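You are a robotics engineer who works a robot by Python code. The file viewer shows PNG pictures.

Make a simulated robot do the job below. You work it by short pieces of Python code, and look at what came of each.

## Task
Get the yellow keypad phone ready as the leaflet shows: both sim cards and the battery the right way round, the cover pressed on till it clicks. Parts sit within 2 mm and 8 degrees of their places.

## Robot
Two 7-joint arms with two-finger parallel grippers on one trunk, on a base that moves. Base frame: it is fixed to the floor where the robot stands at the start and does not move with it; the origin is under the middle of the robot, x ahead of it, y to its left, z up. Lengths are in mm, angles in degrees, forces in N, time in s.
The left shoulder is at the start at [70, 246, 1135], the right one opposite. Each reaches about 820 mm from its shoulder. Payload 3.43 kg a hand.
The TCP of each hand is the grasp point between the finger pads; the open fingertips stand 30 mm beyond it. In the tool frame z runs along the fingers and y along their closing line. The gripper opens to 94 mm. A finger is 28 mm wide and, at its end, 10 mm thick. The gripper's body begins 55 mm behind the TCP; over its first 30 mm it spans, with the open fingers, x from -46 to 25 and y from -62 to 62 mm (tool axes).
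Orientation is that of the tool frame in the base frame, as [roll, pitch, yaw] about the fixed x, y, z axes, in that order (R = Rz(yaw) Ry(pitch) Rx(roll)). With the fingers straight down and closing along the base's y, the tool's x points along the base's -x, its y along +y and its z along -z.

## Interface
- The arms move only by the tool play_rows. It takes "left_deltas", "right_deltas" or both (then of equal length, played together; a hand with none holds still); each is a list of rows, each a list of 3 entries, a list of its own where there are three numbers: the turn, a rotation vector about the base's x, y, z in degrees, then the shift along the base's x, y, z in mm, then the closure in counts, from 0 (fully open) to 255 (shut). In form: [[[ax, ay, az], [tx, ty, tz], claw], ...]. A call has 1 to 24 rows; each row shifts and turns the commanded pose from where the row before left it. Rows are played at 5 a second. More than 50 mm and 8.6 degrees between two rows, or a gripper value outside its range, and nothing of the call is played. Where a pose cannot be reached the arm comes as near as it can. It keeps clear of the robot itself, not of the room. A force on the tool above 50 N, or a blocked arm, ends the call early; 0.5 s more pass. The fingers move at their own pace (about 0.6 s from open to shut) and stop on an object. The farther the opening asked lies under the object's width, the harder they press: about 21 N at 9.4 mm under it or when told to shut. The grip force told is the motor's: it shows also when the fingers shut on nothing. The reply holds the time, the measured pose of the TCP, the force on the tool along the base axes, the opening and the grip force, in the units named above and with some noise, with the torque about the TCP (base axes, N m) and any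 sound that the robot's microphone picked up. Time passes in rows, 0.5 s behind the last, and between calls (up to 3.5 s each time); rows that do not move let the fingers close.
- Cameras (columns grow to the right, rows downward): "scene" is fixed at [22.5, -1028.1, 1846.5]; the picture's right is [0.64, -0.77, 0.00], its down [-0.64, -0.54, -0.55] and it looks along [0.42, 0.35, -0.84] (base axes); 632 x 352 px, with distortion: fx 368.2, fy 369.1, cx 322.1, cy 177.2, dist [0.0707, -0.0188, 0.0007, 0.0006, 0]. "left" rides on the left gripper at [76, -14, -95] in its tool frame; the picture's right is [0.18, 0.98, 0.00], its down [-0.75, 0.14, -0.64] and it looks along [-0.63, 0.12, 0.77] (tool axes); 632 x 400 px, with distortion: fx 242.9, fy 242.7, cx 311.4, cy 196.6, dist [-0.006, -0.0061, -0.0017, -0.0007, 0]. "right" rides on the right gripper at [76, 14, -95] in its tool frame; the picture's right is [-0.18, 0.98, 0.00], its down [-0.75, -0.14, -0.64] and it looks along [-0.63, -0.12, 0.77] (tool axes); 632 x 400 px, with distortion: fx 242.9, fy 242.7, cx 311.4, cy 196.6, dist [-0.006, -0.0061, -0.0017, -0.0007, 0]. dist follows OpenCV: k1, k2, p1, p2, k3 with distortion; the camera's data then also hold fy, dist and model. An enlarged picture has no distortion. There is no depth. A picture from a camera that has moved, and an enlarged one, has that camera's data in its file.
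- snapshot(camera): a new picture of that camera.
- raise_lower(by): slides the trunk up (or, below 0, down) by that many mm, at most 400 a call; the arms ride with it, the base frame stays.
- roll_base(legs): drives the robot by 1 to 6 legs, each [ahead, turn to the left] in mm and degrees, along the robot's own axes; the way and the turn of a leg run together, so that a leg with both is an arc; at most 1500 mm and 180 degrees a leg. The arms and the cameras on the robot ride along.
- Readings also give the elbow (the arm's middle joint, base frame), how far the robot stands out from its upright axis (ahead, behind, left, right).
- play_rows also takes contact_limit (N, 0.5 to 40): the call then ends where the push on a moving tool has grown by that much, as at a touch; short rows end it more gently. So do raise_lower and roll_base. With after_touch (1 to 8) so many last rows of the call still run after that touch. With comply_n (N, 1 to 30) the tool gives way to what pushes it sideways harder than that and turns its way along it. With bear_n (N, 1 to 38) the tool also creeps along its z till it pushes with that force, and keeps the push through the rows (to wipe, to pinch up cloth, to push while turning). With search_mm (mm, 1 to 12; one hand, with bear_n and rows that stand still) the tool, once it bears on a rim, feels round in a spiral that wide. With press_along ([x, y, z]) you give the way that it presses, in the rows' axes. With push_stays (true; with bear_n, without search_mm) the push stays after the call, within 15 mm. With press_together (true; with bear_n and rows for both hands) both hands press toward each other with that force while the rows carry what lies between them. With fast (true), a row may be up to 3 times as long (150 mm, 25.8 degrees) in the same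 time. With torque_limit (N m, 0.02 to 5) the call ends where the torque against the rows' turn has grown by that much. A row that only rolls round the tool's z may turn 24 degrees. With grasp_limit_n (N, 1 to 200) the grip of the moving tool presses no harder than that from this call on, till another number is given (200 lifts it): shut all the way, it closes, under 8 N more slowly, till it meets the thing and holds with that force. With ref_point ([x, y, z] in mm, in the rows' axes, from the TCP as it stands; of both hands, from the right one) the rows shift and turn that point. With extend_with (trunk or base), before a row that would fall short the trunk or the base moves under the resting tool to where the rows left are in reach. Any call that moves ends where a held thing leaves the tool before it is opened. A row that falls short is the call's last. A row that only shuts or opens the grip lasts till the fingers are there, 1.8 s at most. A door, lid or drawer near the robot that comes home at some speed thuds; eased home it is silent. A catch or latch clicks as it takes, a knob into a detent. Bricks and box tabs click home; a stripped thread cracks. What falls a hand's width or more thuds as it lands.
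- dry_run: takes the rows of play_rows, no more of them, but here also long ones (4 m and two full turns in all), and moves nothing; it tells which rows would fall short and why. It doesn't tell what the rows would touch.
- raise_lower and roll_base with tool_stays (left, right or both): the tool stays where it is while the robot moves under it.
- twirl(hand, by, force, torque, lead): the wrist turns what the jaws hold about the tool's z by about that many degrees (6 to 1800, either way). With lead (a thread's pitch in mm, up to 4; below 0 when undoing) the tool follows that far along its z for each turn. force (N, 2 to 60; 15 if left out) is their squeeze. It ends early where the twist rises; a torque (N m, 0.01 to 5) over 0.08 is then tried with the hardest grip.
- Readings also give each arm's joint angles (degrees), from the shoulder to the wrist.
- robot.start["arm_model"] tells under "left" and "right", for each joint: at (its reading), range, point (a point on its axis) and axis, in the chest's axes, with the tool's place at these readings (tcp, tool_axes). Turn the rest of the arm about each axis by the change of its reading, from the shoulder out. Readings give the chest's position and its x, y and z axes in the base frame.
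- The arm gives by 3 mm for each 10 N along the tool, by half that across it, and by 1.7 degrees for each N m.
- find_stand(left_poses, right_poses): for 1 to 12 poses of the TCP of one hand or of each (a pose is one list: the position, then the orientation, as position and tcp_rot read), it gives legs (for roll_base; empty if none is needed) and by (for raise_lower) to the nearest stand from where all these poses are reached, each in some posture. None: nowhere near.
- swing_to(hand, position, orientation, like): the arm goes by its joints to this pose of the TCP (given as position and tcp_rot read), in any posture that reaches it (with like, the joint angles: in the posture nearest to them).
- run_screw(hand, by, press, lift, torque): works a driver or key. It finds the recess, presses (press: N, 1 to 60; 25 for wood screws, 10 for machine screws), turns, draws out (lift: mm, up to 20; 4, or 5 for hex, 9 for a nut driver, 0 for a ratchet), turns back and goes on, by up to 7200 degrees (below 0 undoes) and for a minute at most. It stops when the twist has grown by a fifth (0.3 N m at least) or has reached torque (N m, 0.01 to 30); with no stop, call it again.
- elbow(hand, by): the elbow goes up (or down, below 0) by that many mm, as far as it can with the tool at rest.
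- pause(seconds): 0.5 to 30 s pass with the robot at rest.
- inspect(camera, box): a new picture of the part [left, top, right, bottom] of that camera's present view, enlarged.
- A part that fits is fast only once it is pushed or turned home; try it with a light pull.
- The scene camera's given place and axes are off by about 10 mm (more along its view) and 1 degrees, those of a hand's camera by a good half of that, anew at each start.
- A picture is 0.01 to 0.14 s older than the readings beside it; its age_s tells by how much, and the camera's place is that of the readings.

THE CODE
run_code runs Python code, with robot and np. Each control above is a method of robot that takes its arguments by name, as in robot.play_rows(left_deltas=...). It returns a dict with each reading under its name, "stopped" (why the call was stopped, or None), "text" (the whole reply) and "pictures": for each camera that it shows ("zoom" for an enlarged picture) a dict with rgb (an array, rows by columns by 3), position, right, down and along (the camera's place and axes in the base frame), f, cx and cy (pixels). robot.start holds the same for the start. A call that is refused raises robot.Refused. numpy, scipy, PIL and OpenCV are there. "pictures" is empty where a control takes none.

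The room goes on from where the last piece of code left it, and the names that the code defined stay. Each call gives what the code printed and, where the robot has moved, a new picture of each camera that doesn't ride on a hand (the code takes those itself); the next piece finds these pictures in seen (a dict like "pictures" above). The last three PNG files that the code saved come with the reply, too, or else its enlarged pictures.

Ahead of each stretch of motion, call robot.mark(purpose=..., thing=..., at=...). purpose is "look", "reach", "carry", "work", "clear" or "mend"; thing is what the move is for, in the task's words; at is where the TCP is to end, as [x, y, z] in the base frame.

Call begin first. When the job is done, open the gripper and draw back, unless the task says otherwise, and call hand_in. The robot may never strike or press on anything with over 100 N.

Request:
begin()

```text
The code runs in /workdir/runs/start0.
time_s: 0.0
left_position: [423.7, -7.7, 1125.9]
left_tcp_rot: [-179.9, 0.0, -180.0]
left_wrist_force: [0.2, -0.2, -0.6]
left_torque: [0.0, -0.03, 0.0]
left_width: 94.0
left_gripper_force: 0.1
left_joint angles: [159.8, -1.4, 42.5, 93.6, 11.0, -84.0, 69.6]
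left_elbow: [192.1, 218.7, 1397.5]
right_position: [338.9, -480.0, 1177.1]
right_tcp_rot: [-179.9, 0.2, -179.9]
right_wrist_force: [-0.3, 0.2, 1.0]
right_torque: [0.01, -0.03, 0.03]
right_width: 94.0
right_gripper_force: 0.1
right_joint angles: [169.6, -11.3, -51.8, 105.8, 42.9, -91.8, -27.4]
right_elbow: [141.3, -214.9, 1415.0]
trunk travel left (down, up): [-715.0, 125.0]
robot x, y, heading: [1.2, -2.8, 0.0]
stands out: [480.0, 272.0, 312.0, 541.0]
chest position: [0.7, -0.5, 1133.5]
chest axes: [[1.0, 0.0, -0.0001], [0.0, 1.0, 0.0001], [0.0001, -0.0001, 1.0]]
at 0 s; pictures: scene
```

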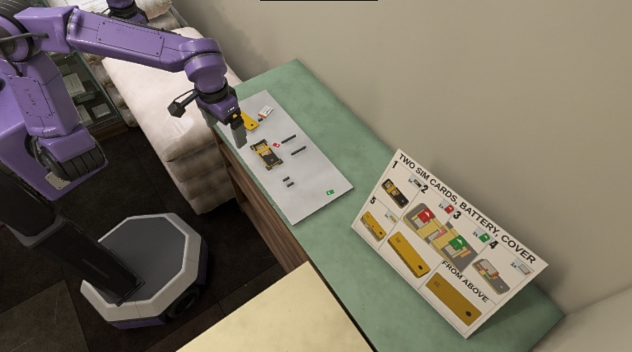

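```python
from PIL import Image
import cv2
print(robot.start.keys())
def sv(p,name):
    Image.fromarray(np.asarray(p['rgb']).astype(np.uint8)).save(name)
r=robot.inspect(camera='scene',box=[345,140,555,345]); sv(r['pictures']['zoom'],'a.png'); print(r['text'])
r=robot.inspect(camera='scene',box=[220,85,360,230]); sv(r['pictures']['zoom'],'b.png')
r=robot.snapshot(camera='left'); sv(r['pictures']['left'],'c.png')
print({k:v for k,v in r['pictures']['left'].items() if k!='rgb'})
print(robot.start['arm_model'])
```

```text
dict_keys(['stopped', 'text', 'time_s', 'left_position', 'left_tcp_rot', 'left_wrist_force', 'left_torque', 'left_width', 'left_gripper_force', 'left_joint angles', 'left_elbow', 'right_position', 'right_tcp_rot', 'right_wrist_force', 'right_torque', 'right_width', 'right_gripper_force', 'right_joint angles', 'right_elbow', 'trunk travel left (down, up)', 'robot x, y, heading', 'stands out', 'chest position', 'chest axes', 'pictures', 'arm_model'])
1.74 times; it has an f, cx and cy of its own
{'position': array([ 348.3,  -23.1, 1220.7]), 'right': array([-1.832e-01,  9.831e-01, -1.000e-04]), 'down': array([0.7528, 0.1404, 0.6431]), 'along': array([ 0.6322,  0.1177, -0.7658]), 'f': 242.9, 'cx': 311.4, 'cy': 196.6, 'fy': 242.7, 'dist': array([-0.006 , -0.0061, -0.0017, -0.0007,  0.    ]), 'model': 'radial', 'age_s': 0.116}
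{'left': {'at': [159.79, -1.4, 42.48, 93.58, 11.0, -84.0, 69.63], 'range': [[-66.0, 170.0], [-23.0, 147.0], [-147.0, 147.0], [2.0, 144.0], [-164.0, 164.0], [-164.0, 164.0], [-172.0, 172.0]], 'point': [[69.9, 177.2, 0.1], [69.9, 246.4, 0.0], [99.9, 244.3, 81.5], [190.2, 219.4, 263.7], [272.7, 145.4, 255.8], [423.6, -7.5, 181.2], [423.6, -7.5, 126.2]], 'axis': [[0.0, -1.0, 0.0001], [-0.9385, 0.0, 0.3453], [-0.3452, 0.0243, -0.9382], [0.64, 0.7373, -0.2163], [-0.6636, 0.6723, 0.3281], [-0.8119, -0.3014, 0.5], [-0.0004, 0.0003, 1.0]], 'slides': [False, False, False, False, False, False, False], 'tcp': [423.7, -7.5, -8.8], 'tool_axes': [[-1.0, -0.0001, -0.0004], [-0.0001, 1.0, -0.0003], [0.0004, -0.0003, -1.0]]}, 'right': {'at': [169.6, -11.27, -51.81, 105.84, 42.87, -91.82, -27.42], 'range': [[-66.0, 170.0], [-23.0, 147.0], [-147.0, 147.0], [2.0, 144.0], [-164.0, 164.0], [-164.0, 164.0], [-172.0, 172.0]], 'point': [[69.9, -176.9, 0.1], [69.9, -246.1, 0.1], [85.3, -229.1, 83.9], [140.0, -212.4, 280.6], [210.5, -298.1, 284.3], [338.6, -478.9, 233.1], [338.7, -478.9, 178.1]], 'axis': [[0.0, -1.0, 0.0001], [0.9836, 0.0, -0.1804], [0.1769, 0.1956, 0.9646], [0.7513, 0.6063, -0.2607], [0.5634, -0.7949, -0.2252], [-0.3975, -0.7692, -0.5003], [0.0013, -0.0005, -1.0]], 'slides': [False, False, False, False, False, False, False], 'tcp': [338.8, -479.0, 43.1], 'tool_axes': [[-1.0, -0.0009, -0.0013], [-0.0009, 1.0, -0.0005], [0.0013, -0.0005, -1.0]]}}
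at 0 s; pictures: a.png, b.png, c.png
```

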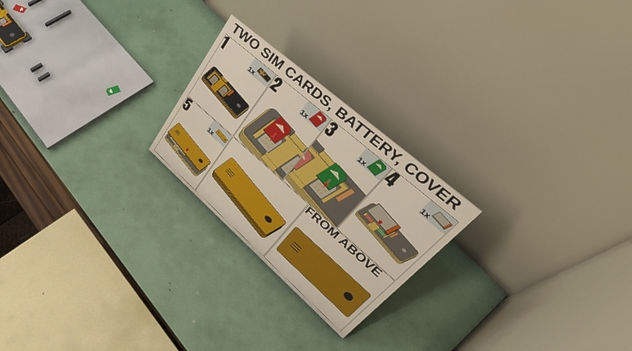

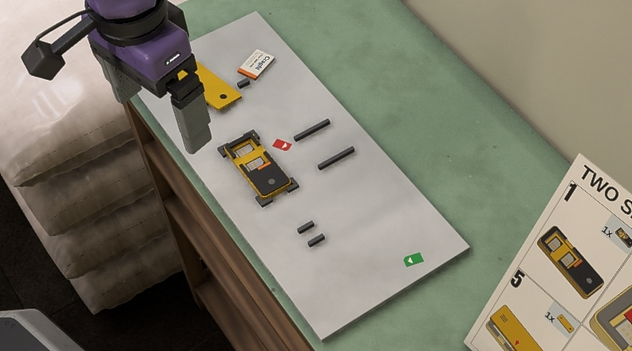

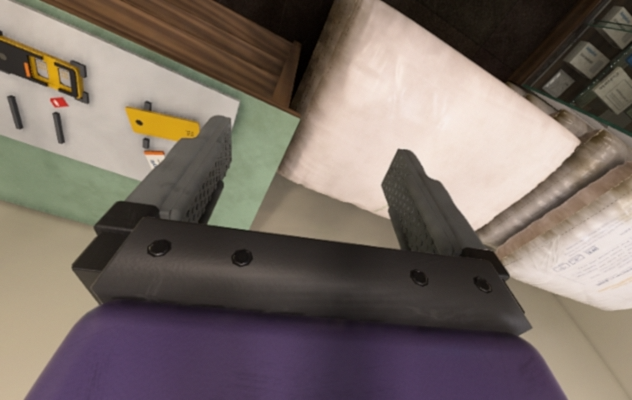

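```python
r=robot.inspect(camera='scene',box=[395,195,485,265]); sv(r['pictures']['zoom'],'a.png'); print(r['text'], r['pictures']['zoom']['rgb'].shape)
r=robot.inspect(camera='scene',box=[455,235,545,300]); sv(r['pictures']['zoom'],'b.png')
r=robot.snapshot(camera='right'); sv(r['pictures']['right'],'c.png'); R0=r['pictures']['right']
print({k:v for k,v in r['pictures']['right'].items() if k!='rgb'})
```

```text
5.05 times; it has an f, cx and cy of its own (351, 632, 3)
{'position': array([ 262.9, -465.9, 1271.9]), 'right': array([ 0.1846,  0.9828, -0.    ]), 'down': array([ 0.7523, -0.1413,  0.6434]), 'along': array([ 0.6323, -0.1188, -0.7655]), 'f': 242.9, 'cx': 311.4, 'cy': 196.6, 'fy': 242.7, 'dist': array([-0.006 , -0.0061, -0.0017, -0.0007,  0.    ]), 'model': 'radial', 'age_s': 0.132}
at 0 s; pictures: a.png, b.png, c.png
```

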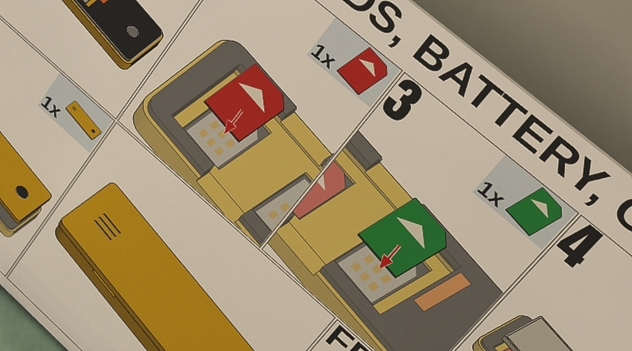

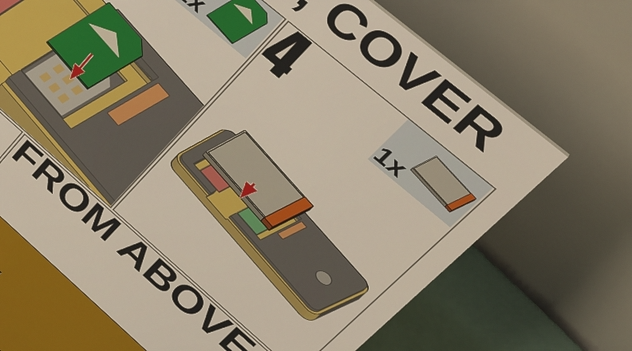

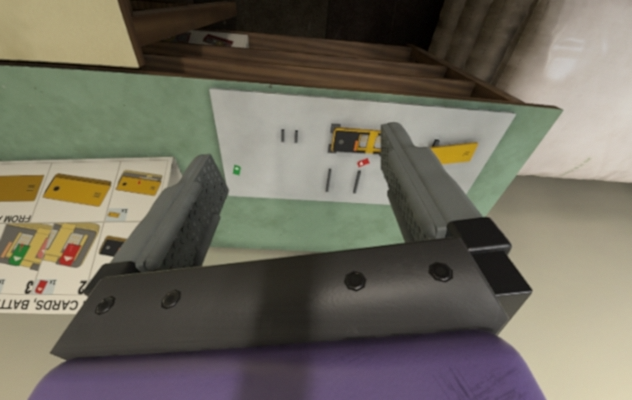

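```python
def zoom(cam,box):
    r=robot.inspect(camera=cam,box=list(box)); return r['pictures']['zoom']
def ray(p,u,v):
    f=p['f']; fy=p.get('fy',f)
    if 'dist' in p and p['dist'] is not None:
        K=np.array([[f,0,p['cx']],[0,fy,p['cy']],[0,0,1]])
        x,y=cv2.undistortPoints(np.array([[[u,v]]],float),K,np.array(p['dist'],float))[0,0]
    else:
        x,y=(u-p['cx'])/f,(v-p['cy'])/fy
    d=x*np.array(p['right'])+y*np.array(p['down'])+np.array(p['along'])
    return np.array(p['position'],float),d/np.linalg.norm(d)
def proj(p,P):
    P=np.asarray(P,float); d=P-np.array(p['position'])
    x=d@np.array(p['right']);y=d@np.array(p['down']);z=d@np.array(p['along'])
    x=x/z;y=y/z
    if 'dist' in p and p['dist'] is not None:
        k1,k2,p1,p2,k3=p['dist']; r2=x*x+y*y; k=1+k1*r2+k2*r2*r2+k3*r2**3
        x,y=x*k+2*p1*x*y+p2*(r2+2*x*x), y*k+p1*(r2+2*y*y)+2*p2*x*y
    return np.stack([p['f']*x+p['cx'],p.get('fy',p['f'])*y+p['cy']],-1)
def hit(p,u,v,z):
    o,d=ray(p,u,v); return o+d*(z-o[2])/d[2]
def tri(obs):
    A=np.zeros((3,3));b=np.zeros(3);rs=[]
    for p,u,v in obs:
        o,d=ray(p,u,v);M=np.eye(3)-np.outer(d,d);A+=M;b+=M@o;rs.append((o,M))
    X=np.linalg.solve(A,b); return X,[round(float(np.linalg.norm(M@(X-o))),2) for o,M in rs]
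S0=robot.start['pictures']['scene']
# mosaic of leaflet at high zoom
z=zoom('scene',[395,195,485,265]); print({k:v for k,v in z.items() if k!='rgb'})
print({k:v for k,v in S0.items() if k!='rgb'})
def mosaic(cam,base,corners,W,H,bw=100,bh=56):
    # corners in base picture px: TL,TR,BR,BL
    dirs=np.array([ray(base,*c)[1] for c in corners])
    Rm=np.array([base['right'],base['down'],base['along']])
    n=dirs@Rm.T; n=n[:,:2]/n[:,2:]
    Hm=cv2.getPerspectiveTransform(np.float32([[0,0],[W,0],[W,H],[0,H]]),np.float32(n))
    g=np.stack(np.meshgrid(np.arange(W),np.arange(H)),-1).reshape(-1,1,2).astype(np.float32)
    q=cv2.perspectiveTransform(g,Hm).reshape(H,W,2)
    D=np.concatenate([q,np.ones((H,W,1))],-1)@np.linalg.inv(Rm).T
    P=np.array(base['position'])+D*1000
    uv=proj(base,P)
    out=np.zeros((H,W,3));wt=np.zeros((H,W))
    x0,y0=uv.reshape(-1,2).min(0);x1,y1=uv.reshape(-1,2).max(0)
    h,w=base['rgb'].shape[:2]
    for xx in np.arange(x0-4,x1,bw-10):
        for yy in np.arange(y0-4,y1,bh-8):
            xx_=int(max(0,min(xx,w-bw)));yy_=int(max(0,min(yy,h-bh)))
            z=zoom(cam,[xx_,yy_,xx_+bw,yy_+bh])
            m=proj(z,P).astype(np.float32); zh,zw=z['rgb'].shape[:2]
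            im=cv2.remap(z['rgb'].astype(np.float32),m[...,0],m[...,1],cv2.INTER_CUBIC)
            ww=np.clip(np.minimum(np.minimum(m[...,0]-2,zw-3-m[...,0]),np.minimum(m[...,1]-2,zh-3-m[...,1])),0,20)
            out+=im*ww[...,None];wt+=ww
    return np.clip(out/np.maximum(wt,1e-6)[...,None],0,255).astype(np.uint8)
L=mosaic('scene',S0,[(399,148),(549,265),(466,339),(350,227)],1500,1060)
Image.fromarray(L).save('a.png')
```

```text
{'position': array([   22.5, -1028.1,  1846.5]), 'right': array([ 0.6394, -0.7688,  0.    ]), 'down': array([-0.6438, -0.5354, -0.5467]), 'along': array([ 0.4203,  0.3496, -0.8373]), 'f': 1860.8, 'cx': -273.2, 'cy': -88.5, 'age_s': 0.113}
{'position': array([   22.5, -1028.1,  1846.5]), 'right': array([ 0.6394, -0.7688,  0.    ]), 'down': array([-0.6438, -0.5354, -0.5467]), 'along': array([ 0.4203,  0.3496, -0.8373]), 'f': 368.2, 'cx': 322.1, 'cy': 177.2, 'fy': 369.1, 'dist': array([ 0.0707, -0.0188,  0.0007,  0.0006,  0.    ]), 'model': 'radial', 'age_s': 0.113}
at 0 s; pictures: a.png
```

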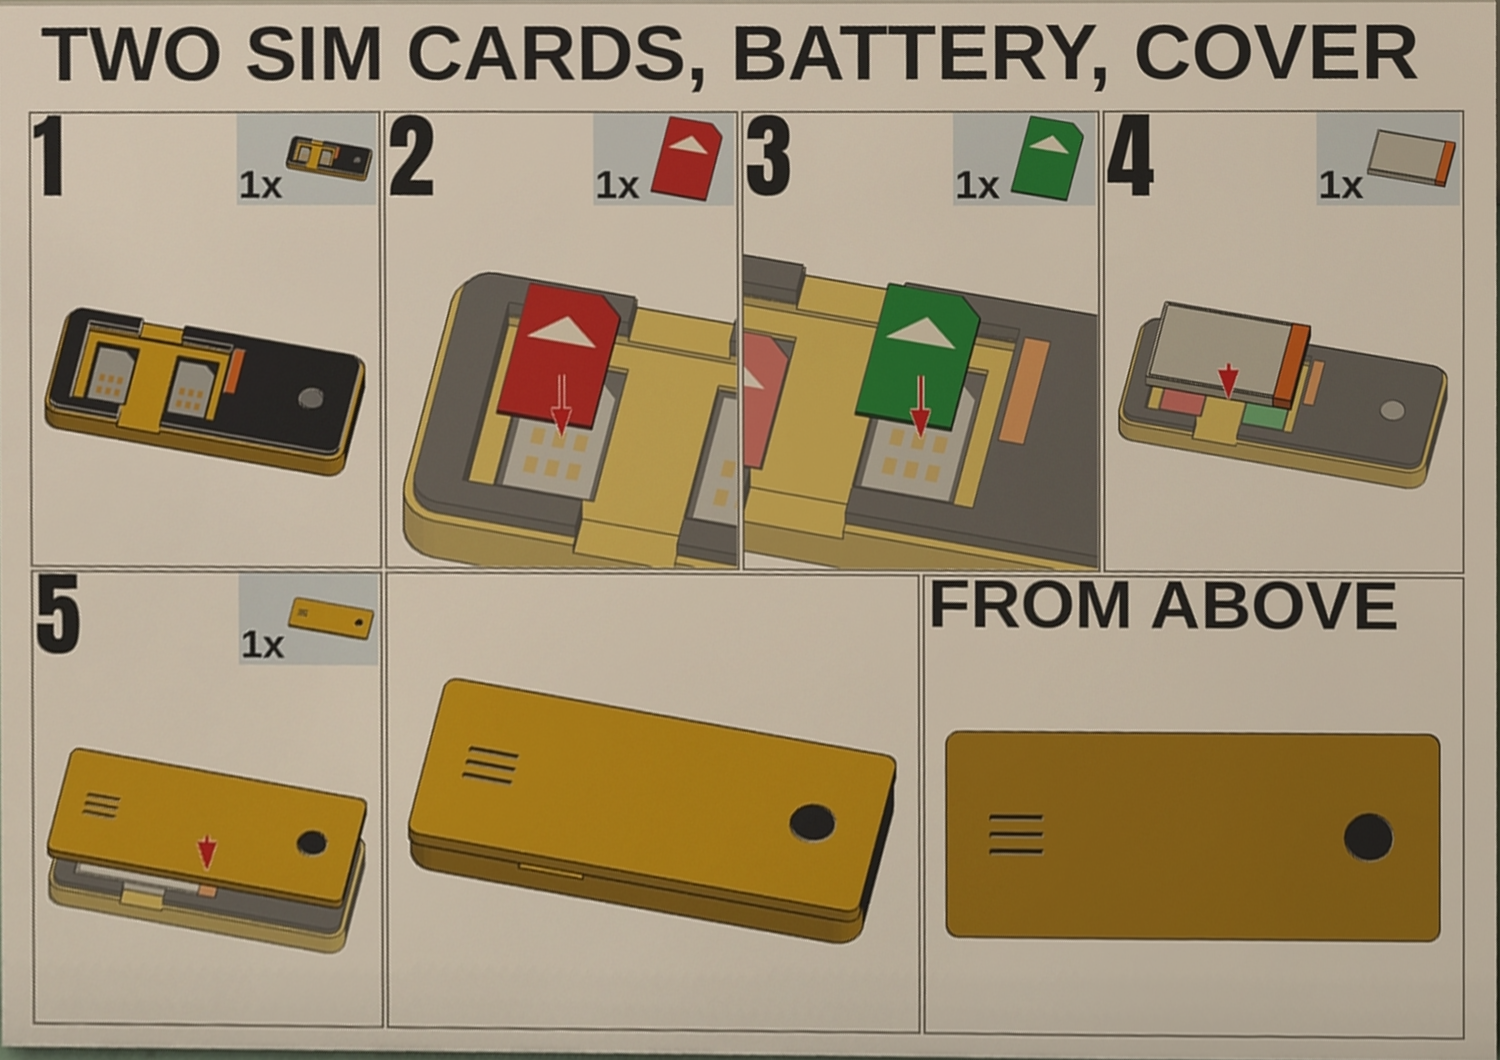

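```python
Z1=zoom('scene',[235,125,325,180]); sv(Z1,'a.png')
Z2=zoom('scene',[220,88,310,143]); sv(Z2,'b.png')
Z3=zoom('scene',[265,165,355,220]); sv(Z3,'c.png')
```

```text
at 0 s; pictures: a.png, b.png, c.png
```

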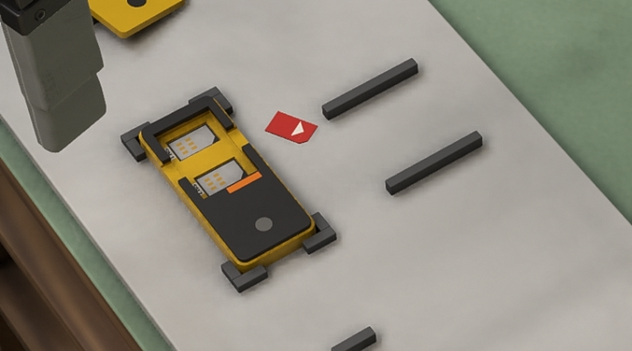

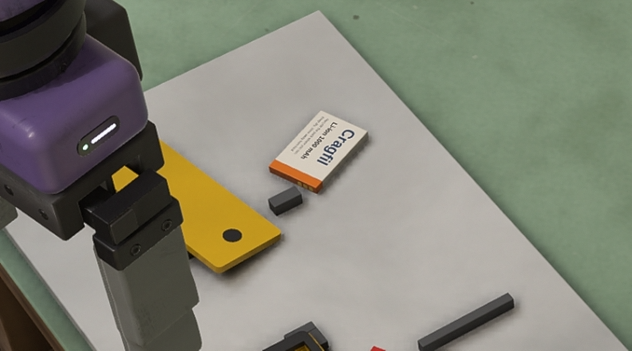

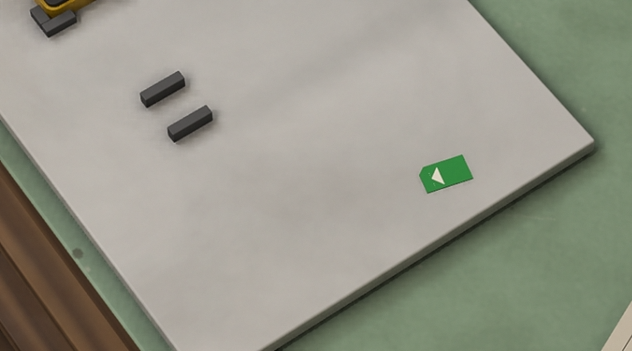

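```python
ZL1=zoom('left',[0,25,160,150]); sv(ZL1,'a.png')
ZL2=zoom('left',[100,85,230,175]); sv(ZL2,'b.png')
ZR1=zoom('right',[270,110,400,200]); sv(ZR1,'c.png')
```

```text
at 0 s; pictures: a.png, b.png, c.png
```

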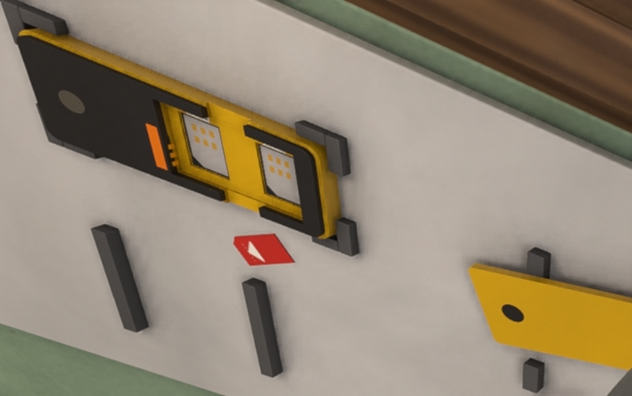

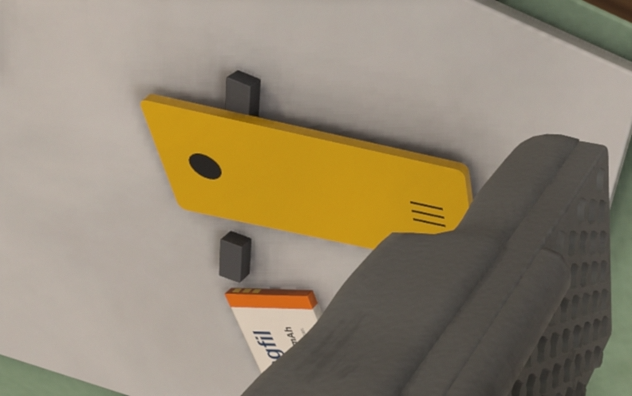

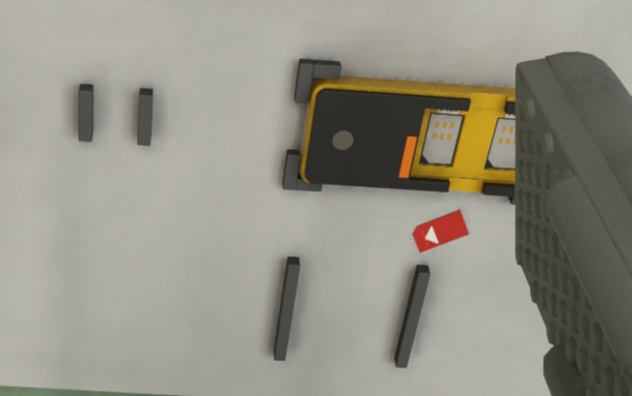

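```python
print('lens',tri([(Z1,264,224.5),(ZL1,71.5,101.5),(ZR1,342.5,140)]))
for a,b in [((Z1,264,224.5),(ZL1,71.5,101.5)),((Z1,264,224.5),(ZR1,342.5,140)),((ZL1,71.5,101.5),(ZR1,342.5,140))]: print(tri([a,b]))
print('red tri',tri([(Z1,298.5,129.5),(ZL1,255,252),(ZR1,431,235.5)]),tri([(ZL1,255,252),(ZR1,431,235.5)]))
print('red c1',tri([(Z1,265,130),(ZL1,275.5,234),(ZR1,460.5,209.5)]),tri([(ZL1,275.5,234),(ZR1,460.5,209.5)]))
print('red c2',tri([(Z1,279.5,111),(ZL1,295.5,263),(ZR1,469,233)]),tri([(ZL1,295.5,263),(ZR1,469,233)]))
print('cover lens',tri([(Z2,232,235.5),(ZL2,205,166)]))
ZR2=zoom('right',[195,130,295,205]); sv(ZR2,'a.png')
ZR3=zoom('right',[410,110,520,185]); sv(ZR3,'b.png')
```

```text
lens (array([ 483.33108113, -441.52178534,  843.26592719]), [13.05, 6.13, 11.25])
(array([ 480.07942721, -434.63888898,  842.17746106]), [7.86, 7.86])
(array([ 465.10626099, -452.58071835,  875.70011944]), [7.96, 7.96])
(array([ 494.13157402, -449.56100129,  833.2226376 ]), [2.26, 2.26])
red tri (array([ 547.59543625, -404.06754843,  831.54111298]), [13.68, 6.87, 11.8]) (array([ 561.03944395, -411.71767828,  820.5553163 ]), [1.95, 1.95])
red c1 (array([ 536.1494674 , -389.70870428,  830.56363922]), [13.71, 6.53, 11.69]) (array([ 548.88913188, -396.74838399,  820.1622607 ]), [2.07, 2.07])
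red c2 (array([ 550.59569853, -386.27427404,  830.42626036]), [13.39, 6.63, 11.34]) (array([ 563.57138177, -393.13465099,  820.10805243]), [1.76, 1.76])
cover lens (array([ 549.00698566, -267.97567884,  839.32270275]), [9.09, 9.09])
at 0 s; pictures: a.png, b.png
```

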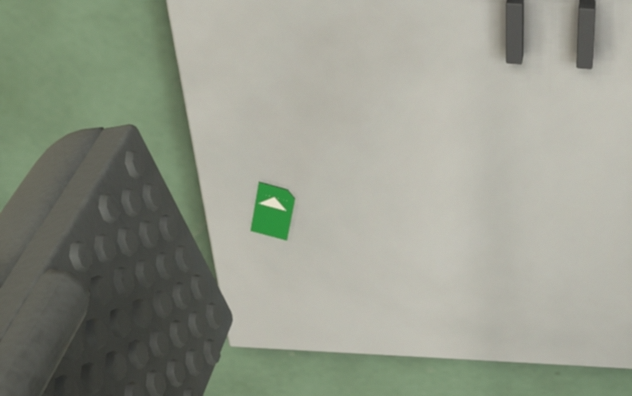

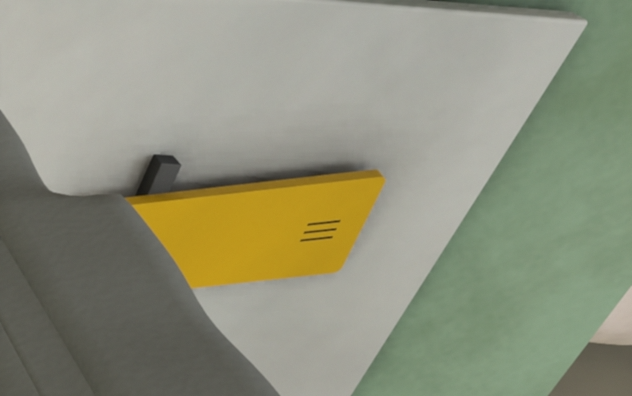

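```python
from PIL import ImageDraw
def ortho(ps,xr,yr,z,s,grid=10,lab=True):
    # picture: up = +x, left = +y (true view from above)
    if isinstance(ps,dict): ps=[ps]
    H=int((xr[1]-xr[0])*s);W=int((yr[1]-yr[0])*s)
    X=xr[1]-np.arange(H)/s;Y=yr[1]-np.arange(W)/s
    P=np.stack([np.repeat(X[:,None],W,1),np.repeat(Y[None],H,0),np.full((H,W),z,float)],-1)
    out=np.zeros((H,W,3),np.uint8)
    for p in ps:
        m=proj(p,P).astype(np.float32);h,w=p['rgb'].shape[:2]
        im=cv2.remap(np.ascontiguousarray(p['rgb']).astype(np.uint8),m[...,0],m[...,1],cv2.INTER_CUBIC)
        ok=(m[...,0]>1)&(m[...,0]<w-2)&(m[...,1]>1)&(m[...,1]<h-2)
        out[ok]=im[ok]
    I=Image.fromarray(out);d=ImageDraw.Draw(I,'RGBA')
    if grid:
        for x in np.arange(np.ceil(xr[0]/grid)*grid,xr[1],grid):
            v=(xr[1]-x)*s;d.line([(0,v),(W,v)],fill=(0,200,255,70));d.text((2,v),'%d'%x,fill=(0,0,255,255))
        for y in np.arange(np.ceil(yr[0]/grid)*grid,yr[1],grid):
            u=(yr[1]-y)*s;d.line([(u,0),(u,H)],fill=(0,200,255,70));d.text((u+1,2),'%d'%y,fill=(0,0,255,255))
    return I
L0=robot.snapshot(camera='left')['pictures']['left']
ortho([R0,ZR1,ZR2,ZR3],(420,700),(-720,-130),820,2.4,20).save('a.png')
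ortho([L0,ZL1,ZL2],(420,700),(-720,-130),820,2.4,20).save('b.png')
ortho([S0,Z1,Z2,Z3],(420,700),(-720,-130),820,2.4,20).save('c.png')
```

```text
at 0 s; pictures: a.png, b.png, c.png
```

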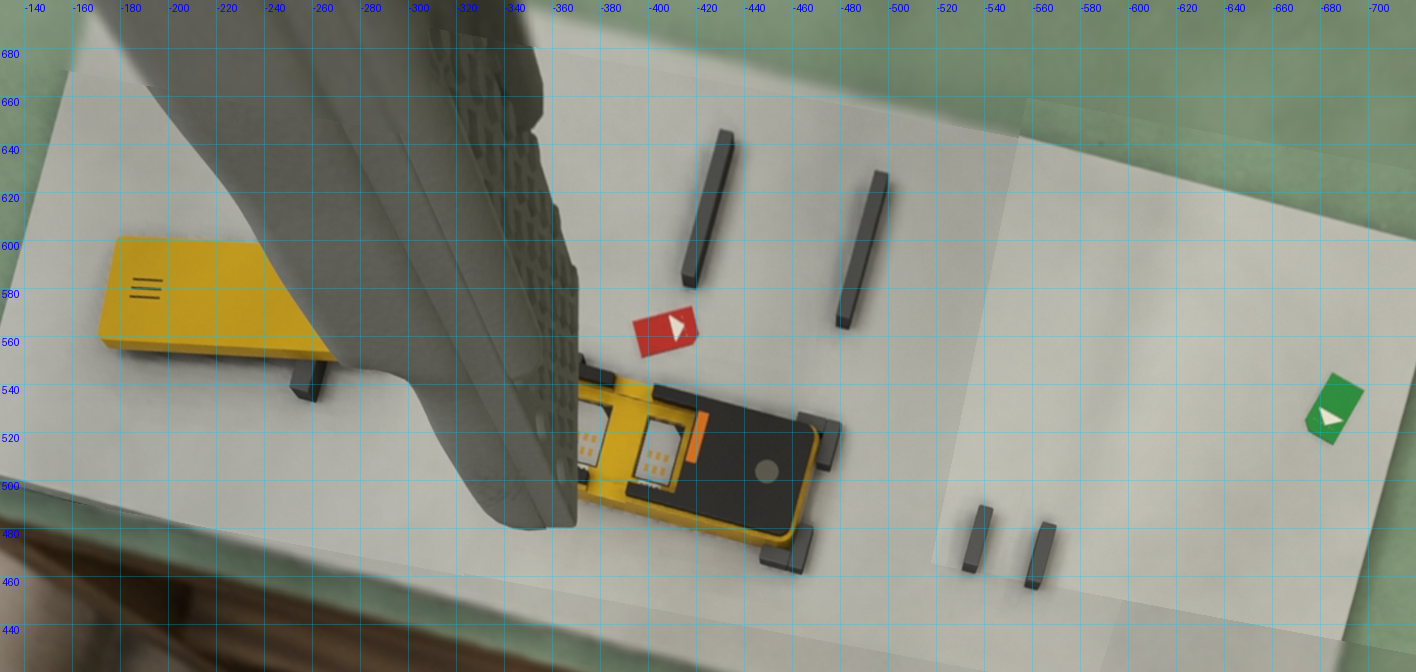

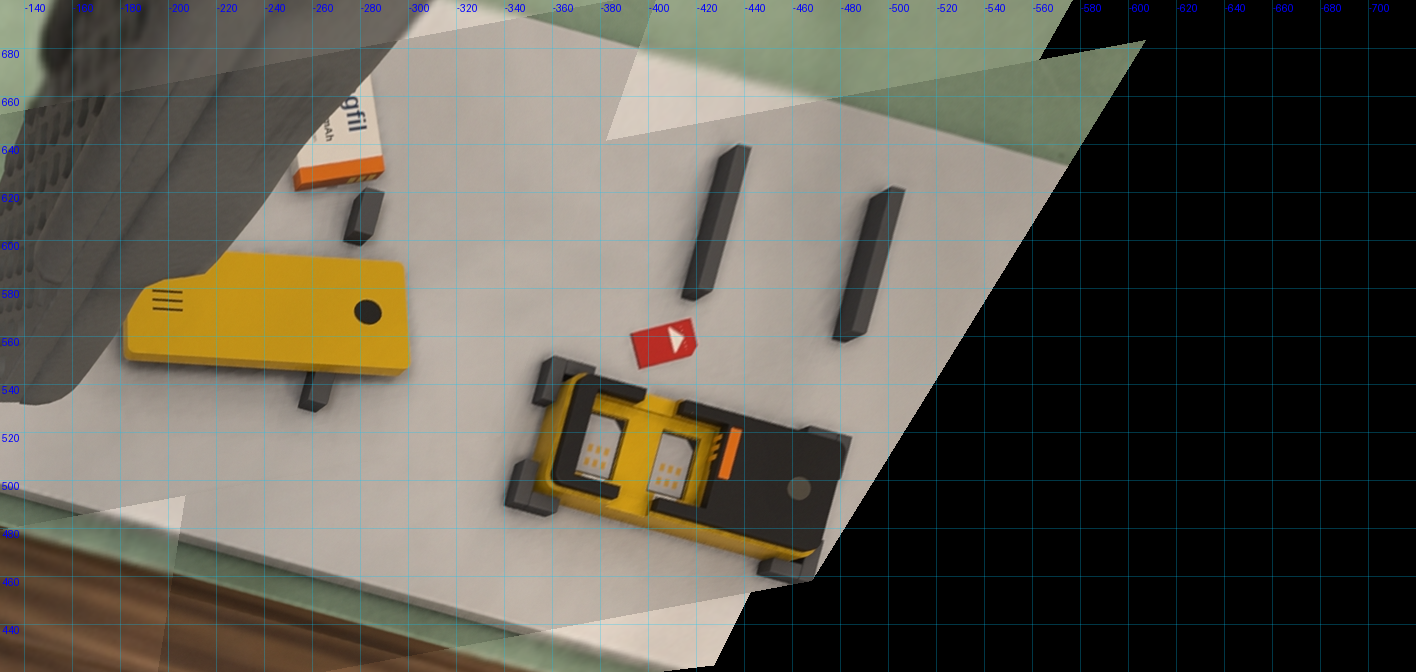

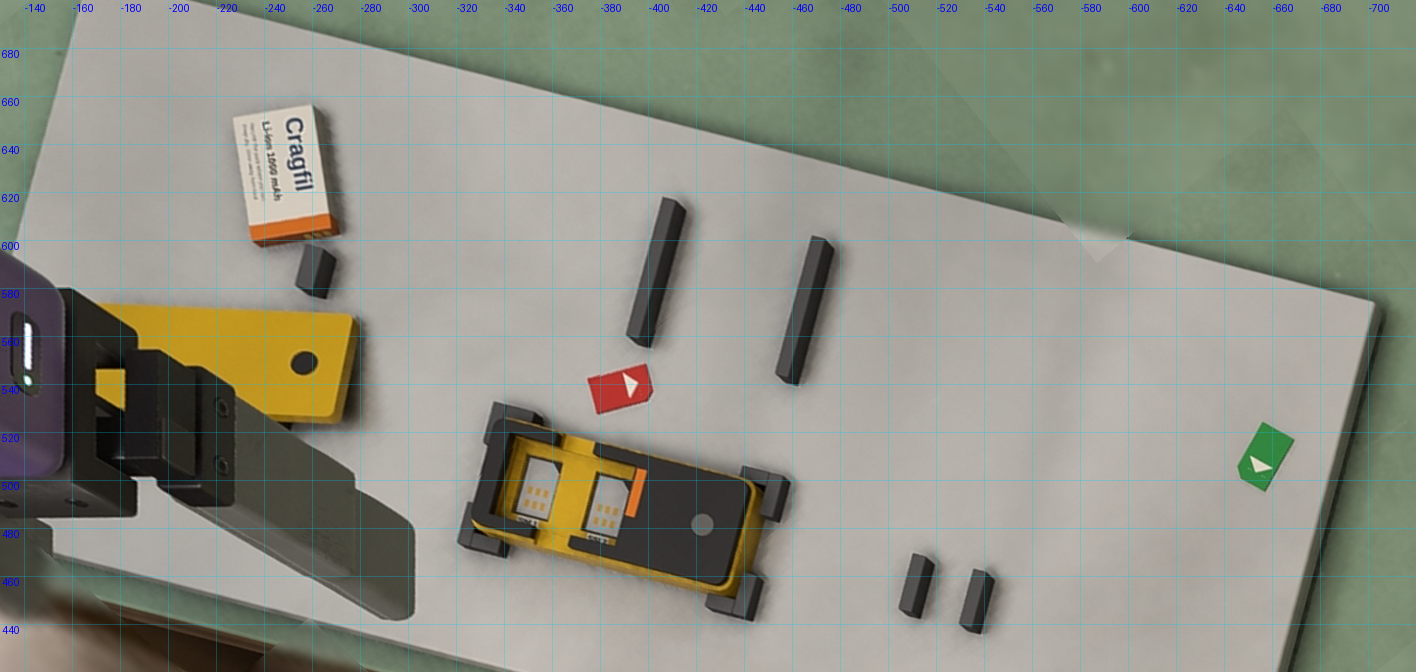

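```python
FR1=zoom('right',[150,140,255,206]); sv(FR1,'a.png')
FR2=zoom('right',[350,110,455,176]); sv(FR2,'b.png')
FS=zoom('scene',[185,98,275,153]); sv(FS,'c.png')
print({k:v for k,v in FR1.items() if k!='rgb'})
```

```text
{'position': array([ 262.9, -465.9, 1271.9]), 'right': array([ 0.1846,  0.9828, -0.    ]), 'down': array([ 0.7523, -0.1413,  0.6434]), 'along': array([ 0.6323, -0.1188, -0.7655]), 'f': 1452.2, 'cx': 968.3, 'cy': 338.1, 'age_s': 0.132}
at 0 s; pictures: a.png, b.png, c.png
```

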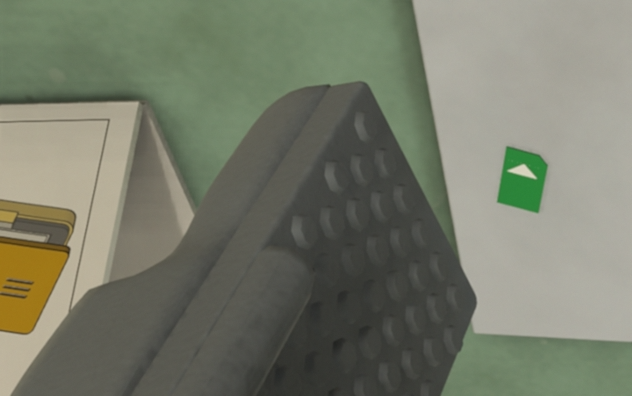

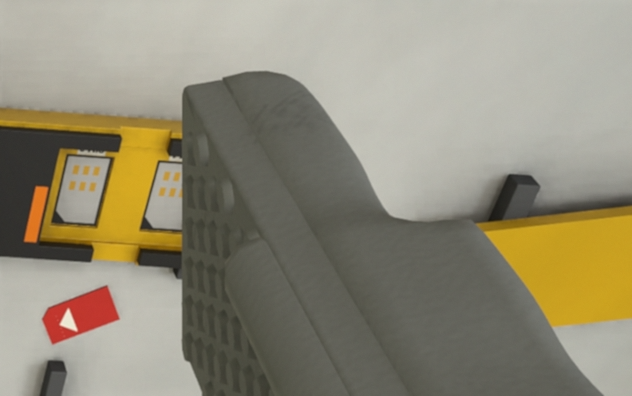

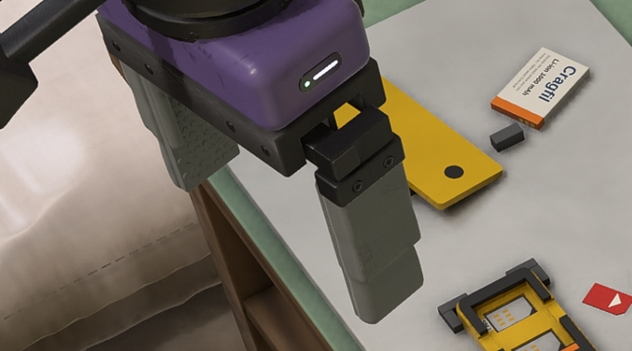

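```python
from scipy.spatial.transform import Rotation as Rot
def Rm(rpy): return Rot.from_euler('xyz',rpy,degrees=True).as_matrix()
def rpy(R): return Rot.from_matrix(R).as_euler('xyz',degrees=True)
def Rdown(phi):
    c,s=np.cos(np.radians(phi)),np.sin(np.radians(phi))
    x=np.array([c,s,0]);z=np.array([0,0,-1.]);return np.stack([x,np.cross(z,x),z],1)
st=robot.start
Rt=Rm(st['right_tcp_rot']);pt=np.array(st['right_position'])
def totool(p,Rt,pt):
    q=dict(p);q['position']=Rt.T@(np.array(p['position'])-pt)
    for k in('right','down','along'): q[k]=Rt.T@np.array(p[k])
    return q
def hitp(p,u,v,ax,val):
    o,d=ray(p,u,v);return o+d*(val-o[ax])/d[ax]
np.set_printoptions(precision=2,suppress=True,linewidth=160)
a=totool(FR1,Rt,pt);b=totool(FR2,Rt,pt)
print(a['position'],a['right']*100,a['down']*100,a['along']*100)
for uv in[(366,81),(478,300)]: print(hitp(a,*uv,1,-47))
for uv in[(183,86),(183,357)]: print(hitp(b,*uv,1,47))
for uv in[(366,81),(330,85),(300,88),(270,105),(235,155),(170,255),(90,290)]: print(uv,hitp(a,*uv,0,13))
for uv in[(183,86),(225,77),(260,70),(305,84),(345,140),(390,217),(475,222)]: print(uv,hitp(b,*uv,0,13))
poses=[]
for P,phi in[((558,-407,850),104),((512,-378,860),165.5),((528,-686,850),152.6),((528,-686,850),-27.4),((645,-270,850),190),((572,-238,850),267),((500,-410,860),255.5),((500,-410,860),75.5),((500,-410,860),-14.5)]:
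    poses.append(list(map(float,P))+list(map(float,rpy(Rdown(phi)))))
    print(P,phi,robot.find_stand(right_poses=[poses[-1]])['text'])
print(robot.find_stand(right_poses=poses))
```

```text
[ 75.64  14.07 -95.09] [-18.63  98.25  -0.11] [-75.43 -14.37 -64.05] [-62.94 -11.86  76.79]
[ 24.58 -47.    12.47]
[  0.87 -47.    12.28]
[ 1.84 47.   59.49]
[-35.51  47.    60.68]
(366, 81) [ 13.   -60.85  36.87]
(330, 85) [ 13.   -65.03  37.41]
(300, 88) [ 13.   -68.59  37.95]
(270, 105) [ 13.   -70.89  35.25]
(235, 155) [ 13.   -70.82  25.75]
(170, 255) [ 13.   -70.15   9.16]
(90, 290) [ 13.   -76.13   5.52]
(183, 86) [13.   42.02 36.12]
(225, 77) [13.   45.99 36.45]
(260, 70) [13.   49.26 36.63]
(305, 84) [13.   52.14 32.16]
(345, 140) [13.   52.23 20.49]
(390, 217) [13.   51.66  7.04]
(475, 222) [13.   57.08  4.35]
(558, -407, 850) 104 legs: [[0.0, -90.0], [75.0, 0.0], [0.0, 90.0]]
by: 0.0
(512, -378, 860) 165.5 legs: []
by: 0.0
(528, -686, 850) 152.6 legs: [[0.0, -63.4], [167.7, 0.0], [0.0, 63.4]]
by: 0.0
(528, -686, 850) -27.4 legs: [[0.0, -63.4], [167.7, 0.0], [0.0, 63.4]]
by: 0.0
(645, -270, 850) 190 legs: [[0.0, 30.0]]
by: 0.0
(572, -238, 850) 267 legs: []
by: -100.0
(500, -410, 860) 255.5 legs: []
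by: 0.0
(500, -410, 860) 75.5 legs: []
by: 0.0
(500, -410, 860) -14.5 legs: []
by: 0.0
{'stopped': None, 'text': 'legs: [[0.0, -63.4], [167.7, 0.0], [0.0, 63.4]]\nby: 0.0', 'legs': [[0.0, -63.4], [167.7, 0.0], [0.0, 63.4]], 'by': 0.0, 'pictures': {}}
at 0 s; pictures: scene
```

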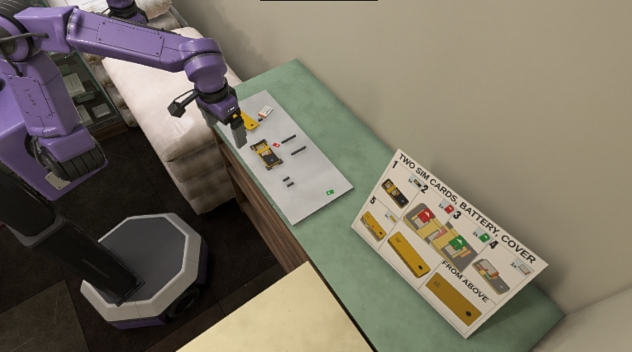

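```python
from scipy.optimize import least_squares
def corr(q,c):
    # q in tool frame; c: dt(3), drot(3 deg)
    q=dict(q);Rr=Rot.from_rotvec(c[3:6],degrees=True).as_matrix()
    q['position']=q['position']+c[:3]
    for k in('right','down','along'): q[k]=Rr@q[k]
    return q
def f(x):
    w=x[6];r=[]
    for p,uv,P in[(a,(366,81),(w,-47,30)),(a,(478,300),(-w,-47,30)),(b,(183,86),(w,47,30)),(b,(183,357),(-w,47,30))]:
        r+=list((proj(corr(p,x),P)-uv)/3)
    return np.r_[r,x[:3]/6,x[3:6]/0.5]
s=least_squares(f,np.r_[np.zeros(6),13]);print(s.x,s.fun)
AM=robot.start['arm_model']['right']
def fk(q,AM=AM):
    T=np.eye(4);pts=[]
    for i in range(7):
        ax=np.array(AM['axis'][i]);ax=ax/np.linalg.norm(ax);p=np.array(AM['point'][i])
        pts.append(T[:3,:3]@p+T[:3,3])
        Rr=Rot.from_rotvec(ax*np.radians(q[i]-AM['at'][i])).as_matrix();M=np.eye(4);M[:3,:3]=Rr;M[:3,3]=p-Rr@p;T=T@M
    return T[:3,:3]@np.array(AM['tcp'])+T[:3,3],T[:3,:3]@np.array(AM['tool_axes']).T,pts
lo,hi=np.array(AM['range']).T
def ik(P,Rr,q0,base=(0,0,0),dz=0):
    Rb=Rot.from_euler('z',base[2],degrees=True).as_matrix()
    P=Rb.T@(np.array(P)-[base[0],base[1],1133.5+dz]);Rr=Rb.T@Rr
    def g(q):
        p,R_,_=fk(q);return np.r_[p-P,Rot.from_matrix(R_@Rr.T).as_rotvec(degrees=True)*3,(q-q0)*0.004]
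    s=least_squares(g,np.clip(q0,lo+3.1,hi-3.1),bounds=(lo+3,hi-3));return s.x,np.linalg.norm(s.fun[:6])
seq=[((558,-407,850),104),((512,-378,870),165.5),((528,-686,850),152.6),((505,-407,870),70),((505,-407,870),-14.5),((645,-270,850),190),((510,-392,870),255.5),((572,-238,850),267),((500,-410,870),255.5)]
for base,dz in[((100,0,0),0),((130,0,0),-50),((130,0,0),-100),((120,-30,-20),-100)]:
    q=np.array(AM['at']);print(base,dz)
    for P,phi in seq:
        q,e=ik(P,Rdown(phi),q,base,dz);print(P,phi,q,round(e,1),fk(q)[2][3])
sv(zoom('scene',[60,150,400,352]),'a.png')
```

```text
[-4.46  7.54  4.85  0.29  0.02 -0.41 13.79] [-0.38 -0.96  0.55  1.36 -0.01  0.99 -0.04 -1.4  -0.74  1.26  0.81  0.58  0.04 -0.83]
(100, 0, 0) 0
(558, -407, 850) 104 [123.37 -11.62 -36.08 104.48  70.92 -50.71  27.19] 0.0 [ 322.91 -204.92  138.01]
(512, -378, 870) 165.5 [138.01  -6.38 -26.36 118.05  53.45 -37.63 -31.26] 0.0 [ 283.17 -227.04  197.28]
(528, -686, 850) 152.6 [113.12  34.97 -40.36  57.99  48.66 -66.66 -18.64] 0.0 [ 286.84 -427.85   68.15]
(505, -407, 870) 70 [131.99 -11.23 -35.2  116.91  69.2  -45.95  53.36] 0.0 [ 299.7  -206.54  174.32]
(505, -407, 870) -14.5 [128.51 -15.75 -38.73 116.93  77.24 -51.07 135.63] 0.0 [ 306.34 -185.43  158.67]
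(645, -270, 850) 190 [127.09  12.2    7.08  89.8  147.31  45.71 169.  ] 0.0 [ 314.05 -303.75  147.74]
(510, -392, 870) 255.5 [151.55  34.28 -11.12 117.29 124.49  38.94 106.67] 0.0 [ 207.97 -413.95  193.73]
(572, -238, 850) 267 [134.32  17.46  12.09 108.84 129.81  38.65 114.44] 0.0 [ 289.15 -327.04  173.61]
(500, -410, 870) 255.5 [152.96  33.38 -15.41 117.64 128.82  37.06 101.35] 0.0 [ 203.32 -412.04  198.58]
(130, 0, 0) -50
(558, -407, 850) 104 [132.39 -15.02 -38.33 113.14  69.55 -54.18  26.12] 0.0 [ 295.69 -188.88  174.67]
(512, -378, 870) 165.5 [148.   -10.74 -29.47 125.74  52.53 -43.06 -30.6 ] 0.0 [ 244.01 -206.51  229.99]
(528, -686, 850) 152.6 [124.78  32.17 -47.34  68.2   46.62 -66.87 -22.  ] 0.0 [ 273.11 -418.78  116.79]
(505, -407, 870) 70 [140.6  -15.77 -38.93 124.41  67.46 -51.33  53.73] 0.0 [ 267.82 -185.39  204.72]
(505, -407, 870) -14.5 [136.81 -20.   -42.25 124.43  74.87 -56.24 135.95] 0.0 [ 276.8  -165.84  188.47]
(645, -270, 850) 190 [138.6   12.31   5.12  99.97 148.06  46.99 168.66] 0.0 [ 279.57 -305.24  193.15]
(510, -392, 870) 255.5 [165.73  31.87 -17.32 124.91 126.06  44.08 101.94] 0.0 [ 156.83 -406.52  226.9 ]
(572, -238, 850) 267 [146.38  17.56  10.03 117.88 133.02  41.18 112.11] 0.0 [ 247.98 -328.55  215.08]
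(500, -410, 870) 255.5 [166.51  29.51 -21.88 125.08 131.68  41.76  95.42] 0.0 [ 154.19 -398.37  233.42]
(130, 0, 0) -100
(558, -407, 850) 104 [138.22 -17.86 -40.92 113.7   66.73 -61.41  31.47] 0.0 [ 274.23 -175.81  195.14]
(512, -378, 870) 165.5 [154.59 -14.91 -31.83 125.7   50.62 -52.59 -24.38] 0.0 [ 214.44 -186.73  245.69]
(528, -686, 850) 152.6 [131.32  30.2  -50.17  68.84  44.54 -72.12 -18.48] 0.0 [ 261.77 -411.47  143.51]
(505, -407, 870) 70 [146.13 -20.   -42.27 124.36  64.56 -60.18  60.12] 0.0 [ 243.55 -165.84  219.49]
(505, -407, 870) -14.5 [146.16 -20.   -42.25 124.39  64.55 -60.16 144.62] 0.0 [ 243.46 -165.84  219.56]
(645, -270, 850) 190 [145.12  14.39   6.54 100.52 143.99  54.95 167.55] 0.0 [ 254.99 -314.78  214.  ]
(510, -392, 870) 255.5 [167.    11.55 -22.67 124.86 159.68  45.3   74.59] 0.0 [ 159.89 -315.28  268.14]
(572, -238, 850) 267 [156.01   3.69   3.11 118.45 161.    44.12  88.85] 0.0 [ 214.52 -263.16  252.14]
(500, -410, 870) 255.5 [167.    11.42 -26.2  124.69 161.    45.45  70.15] 1.5 [ 159.11 -316.28  268.14]
(120, -30, -20) -100
(558, -407, 850) 104 [140.57 -20.   -10.22  93.32  44.61 -60.52  58.54] 0.0 [ 266.46 -152.04  193.09]
(512, -378, 870) 165.5 [152.45  -8.46   3.32 106.67  22.35 -53.02   9.53] 0.0 [ 228.57 -201.83  240.09]
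(528, -686, 850) 152.6 [121.29  20.8  -10.62  52.94  20.6  -78.11   6.89] 0.0 [ 314.71 -354.05  114.73]
(505, -407, 870) 70 [150.76 -20.    -9.01 106.53  44.69 -57.69  87.1 ] 0.0 [ 229.2  -151.45  224.59]
(505, -407, 870) -14.5 [150.89 -20.    -9.49 107.18  46.28 -57.15 169.  ] 3.9 [ 228.67 -151.68  225.06]
(645, -270, 850) 190 [123.79  -1.21  34.73  70.72 128.    73.15 167.68] 0.0 [ 323.79 -223.05  140.59]
(510, -392, 870) 255.5 [142.26  29.11  28.23 106.35 113.35  67.49 105.27] 0.0 [ 249.63 -374.72  189.53]
(572, -238, 850) 267 [129.96   7.65  42.66  93.22 117.82  67.2  108.33] 0.0 [ 305.97 -264.69  169.38]
(500, -410, 870) 255.5 [144.64  30.35  24.68 107.5  114.37  66.51 102.71] 0.0 [ 240.15 -381.7   193.38]
at 0 s; pictures: a.png
```

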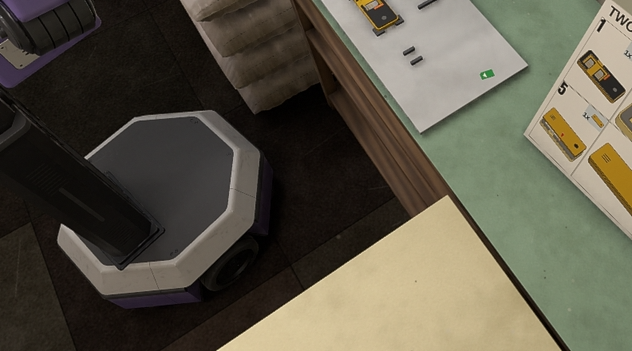

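```python
zb=zoom('scene',[60,150,400,352])
for n,uv,z in[('base front top',(228,117),250),('base front top',(263,153),250),('base fr low',(274,170),60),('sack',(255,113),0),('sack',(315,86),0),('cab',(335,125),0),('cab',(410,215),0),('tab',(447,195),760),('tab',(218,349),760),('leaf bl',(523,133),812)]:
    print(n,hit(zb,*uv,z))
print('leaflet bl (right cam)',hit(R0,174,157,812))
print('leaflet tl',[hit(S0,399,148,z) for z in (950,1000,1020)])
seq=[((558,-407,850),104),((512,-378,870),165.5),((528,-686,850),152.6),((505,-407,870),70),((505,-407,870),-14.5),((645,-270,850),10),((510,-392,870),75.5),((572,-238,850),87),((500,-410,870),75.5)]
for base,dz in[((80,0,0),0),((80,0,0),-60),((100,0,0),-60),((80,5,8),-60)]:
    q=np.array(AM['at']);print(base,dz)
    for P,phi in seq:
        q,e=ik(P,Rdown(phi),q,base,dz);print(P,phi,q,round(e,1),fk(q)[2][3])
cR=s.x[:6].copy()
```

```text
base front top [221.95   8.73 250.  ]
base front top [ 213.33 -147.29  250.  ]
base fr low [ 221.4  -108.62   60.  ]
sack [317.05 116.48   0.  ]
sack [506.36  43.1    0.  ]
cab [ 450.13 -109.59    0.  ]
cab [ 388.17 -487.21    0.  ]
tab [ 304.8  -735.05  760.  ]
tab [-104.18 -626.64  760.  ]
leaf bl [ 461.23 -777.17  812.  ]
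leaflet bl (right cam) [ 477.08 -810.62  812.  ]
leaflet tl [array([ 704.44, -766.38,  950.  ]), array([ 666.41, -780.97, 1000.  ]), array([ 651.2 , -786.81, 1020.  ])]
(80, 0, 0) 0
(558, -407, 850) 104 [121.5  -11.28 -36.42  99.81  69.84 -52.81  31.27] 0.0 [ 327.43 -206.8   129.95]
(512, -378, 870) 165.5 [135.96  -6.77 -26.36 113.77  53.02 -40.16 -27.76] 0.0 [ 289.97 -225.06  189.45]
(528, -686, 850) 152.6 [109.68  35.54 -38.15  51.77  49.04 -69.97 -14.4 ] 0.0 [ 289.56 -429.36   53.9 ]
(505, -407, 870) 70 [130.05 -11.56 -35.43 112.74  68.69 -48.21  57.25] 0.0 [ 305.27 -204.95  166.35]
(505, -407, 870) -14.5 [126.61 -15.96 -39.21 112.76  76.69 -53.17 139.58] 0.0 [ 311.22 -184.53  150.77]
(645, -270, 850) 10 [119.36 -20.   -25.45  83.99  59.69 -56.63 155.85] 0.0 [ 323.99 -159.08  112.31]
(510, -392, 870) 75.5 [141.39   8.04 -20.31 113.05  22.24 -33.39  80.15] 0.0 [ 269.65 -296.82  205.67]
(572, -238, 850) 87 [133.97  -8.24  -4.17 103.99  26.31 -36.16  90.62] 0.0 [ 296.95 -206.75  177.95]
(500, -410, 870) 75.5 [142.06  10.04 -22.64 113.5   21.74 -33.06  77.33] 0.0 [ 265.58 -307.87  206.55]
(80, 0, 0) -60
(558, -407, 850) 104 [128.87 -14.03 -38.93 102.04  67.26 -59.94  36.07] 0.0 [ 306.62 -194.01  161.28]
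(512, -378, 870) 165.5 [143.96 -11.02 -29.19 115.35  51.56 -49.62 -21.92] 0.0 [ 259.72 -205.    216.92]
(528, -686, 850) 152.6 [118.78  33.38 -42.51  55.08  47.27 -74.83 -12.  ] 0.0 [ 282.67 -422.18   92.03]
(505, -407, 870) 70 [136.99 -15.99 -39.12 114.31  66.27 -57.26  63.34] 0.0 [ 280.12 -184.34  191.73]
(505, -407, 870) -14.5 [133.35 -20.   -42.97 114.33  73.6  -61.78 145.69] 0.0 [ 287.7  -166.1   175.86]
(645, -270, 850) 10 [127.68 -20.   -24.42  86.31  57.03 -62.54 159.81] 0.0 [ 305.1  -158.62  147.6 ]
(510, -392, 870) 75.5 [150.65   5.2  -22.15 114.62  21.81 -42.68  85.06] 0.0 [ 234.72 -283.51  237.09]
(572, -238, 850) 87 [143.22  -8.46  -4.03 106.23  26.51 -44.29  94.43] 0.0 [ 265.32 -205.61  212.  ]
(500, -410, 870) 75.5 [151.21   6.66 -24.78 115.08  21.6  -42.43  82.05] 0.0 [ 231.34 -292.08  237.91]
(100, 0, 0) -60
(558, -407, 850) 104 [130.81 -14.78 -38.87 106.72  67.94 -58.14  32.52] 0.0 [ 300.5  -190.24  168.71]
(512, -378, 870) 165.5 [146.15 -11.34 -29.42 119.66  51.81 -47.7  -24.88] 0.0 [ 251.09 -203.49  223.9 ]
(528, -686, 850) 152.6 [121.99  32.56 -44.81  60.98  46.77 -71.74 -15.91] 0.0 [ 278.47 -419.58  105.62]
(505, -407, 870) 70 [138.94 -16.36 -39.22 118.51  66.52 -55.55  60.04] 0.0 [ 273.21 -182.56  198.49]
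(505, -407, 870) -14.5 [135.65 -20.   -42.46 118.53  73.04 -59.66 142.53] 0.0 [ 280.54 -165.92  184.3 ]
(645, -270, 850) 10 [131.21 -20.   -22.07  92.12  55.35 -59.12 157.6 ] 0.0 [ 295.6  -157.57  161.19]
(510, -392, 870) 75.5 [153.7    6.44 -22.62 118.89  18.23 -40.27  85.38] 0.0 [ 221.37 -289.95  244.77]
(572, -238, 850) 87 [145.95  -7.14  -2.7  111.11  23.53 -41.32  94.95] 0.0 [ 255.46 -211.49  221.68]
(500, -410, 870) 75.5 [154.28   7.84 -25.49 119.24  18.03 -40.09  82.24] 0.0 [ 217.76 -298.26  245.35]
(80, 5, 8) -60
(558, -407, 850) 104 [130.63  -6.35 -45.31 108.06  66.89 -56.93  29.27] 0.0 [ 303.65 -235.09  173.22]
(512, -378, 870) 165.5 [146.71  -3.77 -37.77 120.99  48.65 -45.84 -27.  ] 0.0 [ 248.73 -245.21  229.77]
(528, -686, 850) 152.6 [126.12  42.42 -50.51  58.71  45.06 -72.54 -16.53] 0.0 [ 241.19 -458.35  101.77]
(505, -407, 870) 70 [138.08  -8.59 -47.27 119.47  65.48 -54.52  56.65] 0.0 [ 278.31 -224.41  202.15]
(505, -407, 870) -14.5 [133.03 -12.9  -51.17 119.49  74.39 -60.18 138.41] 0.0 [ 292.68 -204.    182.65]
(645, -270, 850) 10 [126.39 -20.   -36.23  95.55  69.08 -63.83 149.28] 0.0 [ 307.98 -163.58  145.82]
(510, -392, 870) 75.5 [149.49   1.93 -37.23 120.05  39.21 -43.27  66.87] 0.0 [ 236.85 -273.83  236.93]
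(572, -238, 850) 87 [144.41 -11.76 -17.05 114.32  43.9  -43.89  78.05] 0.0 [ 259.   -195.65  215.57]
(500, -410, 870) 75.5 [149.88   3.81 -39.88 120.12  38.59 -43.06  64.01] 0.0 [ 233.92 -284.35  237.51]
at 0 s; pictures: 048_zoom.png
```

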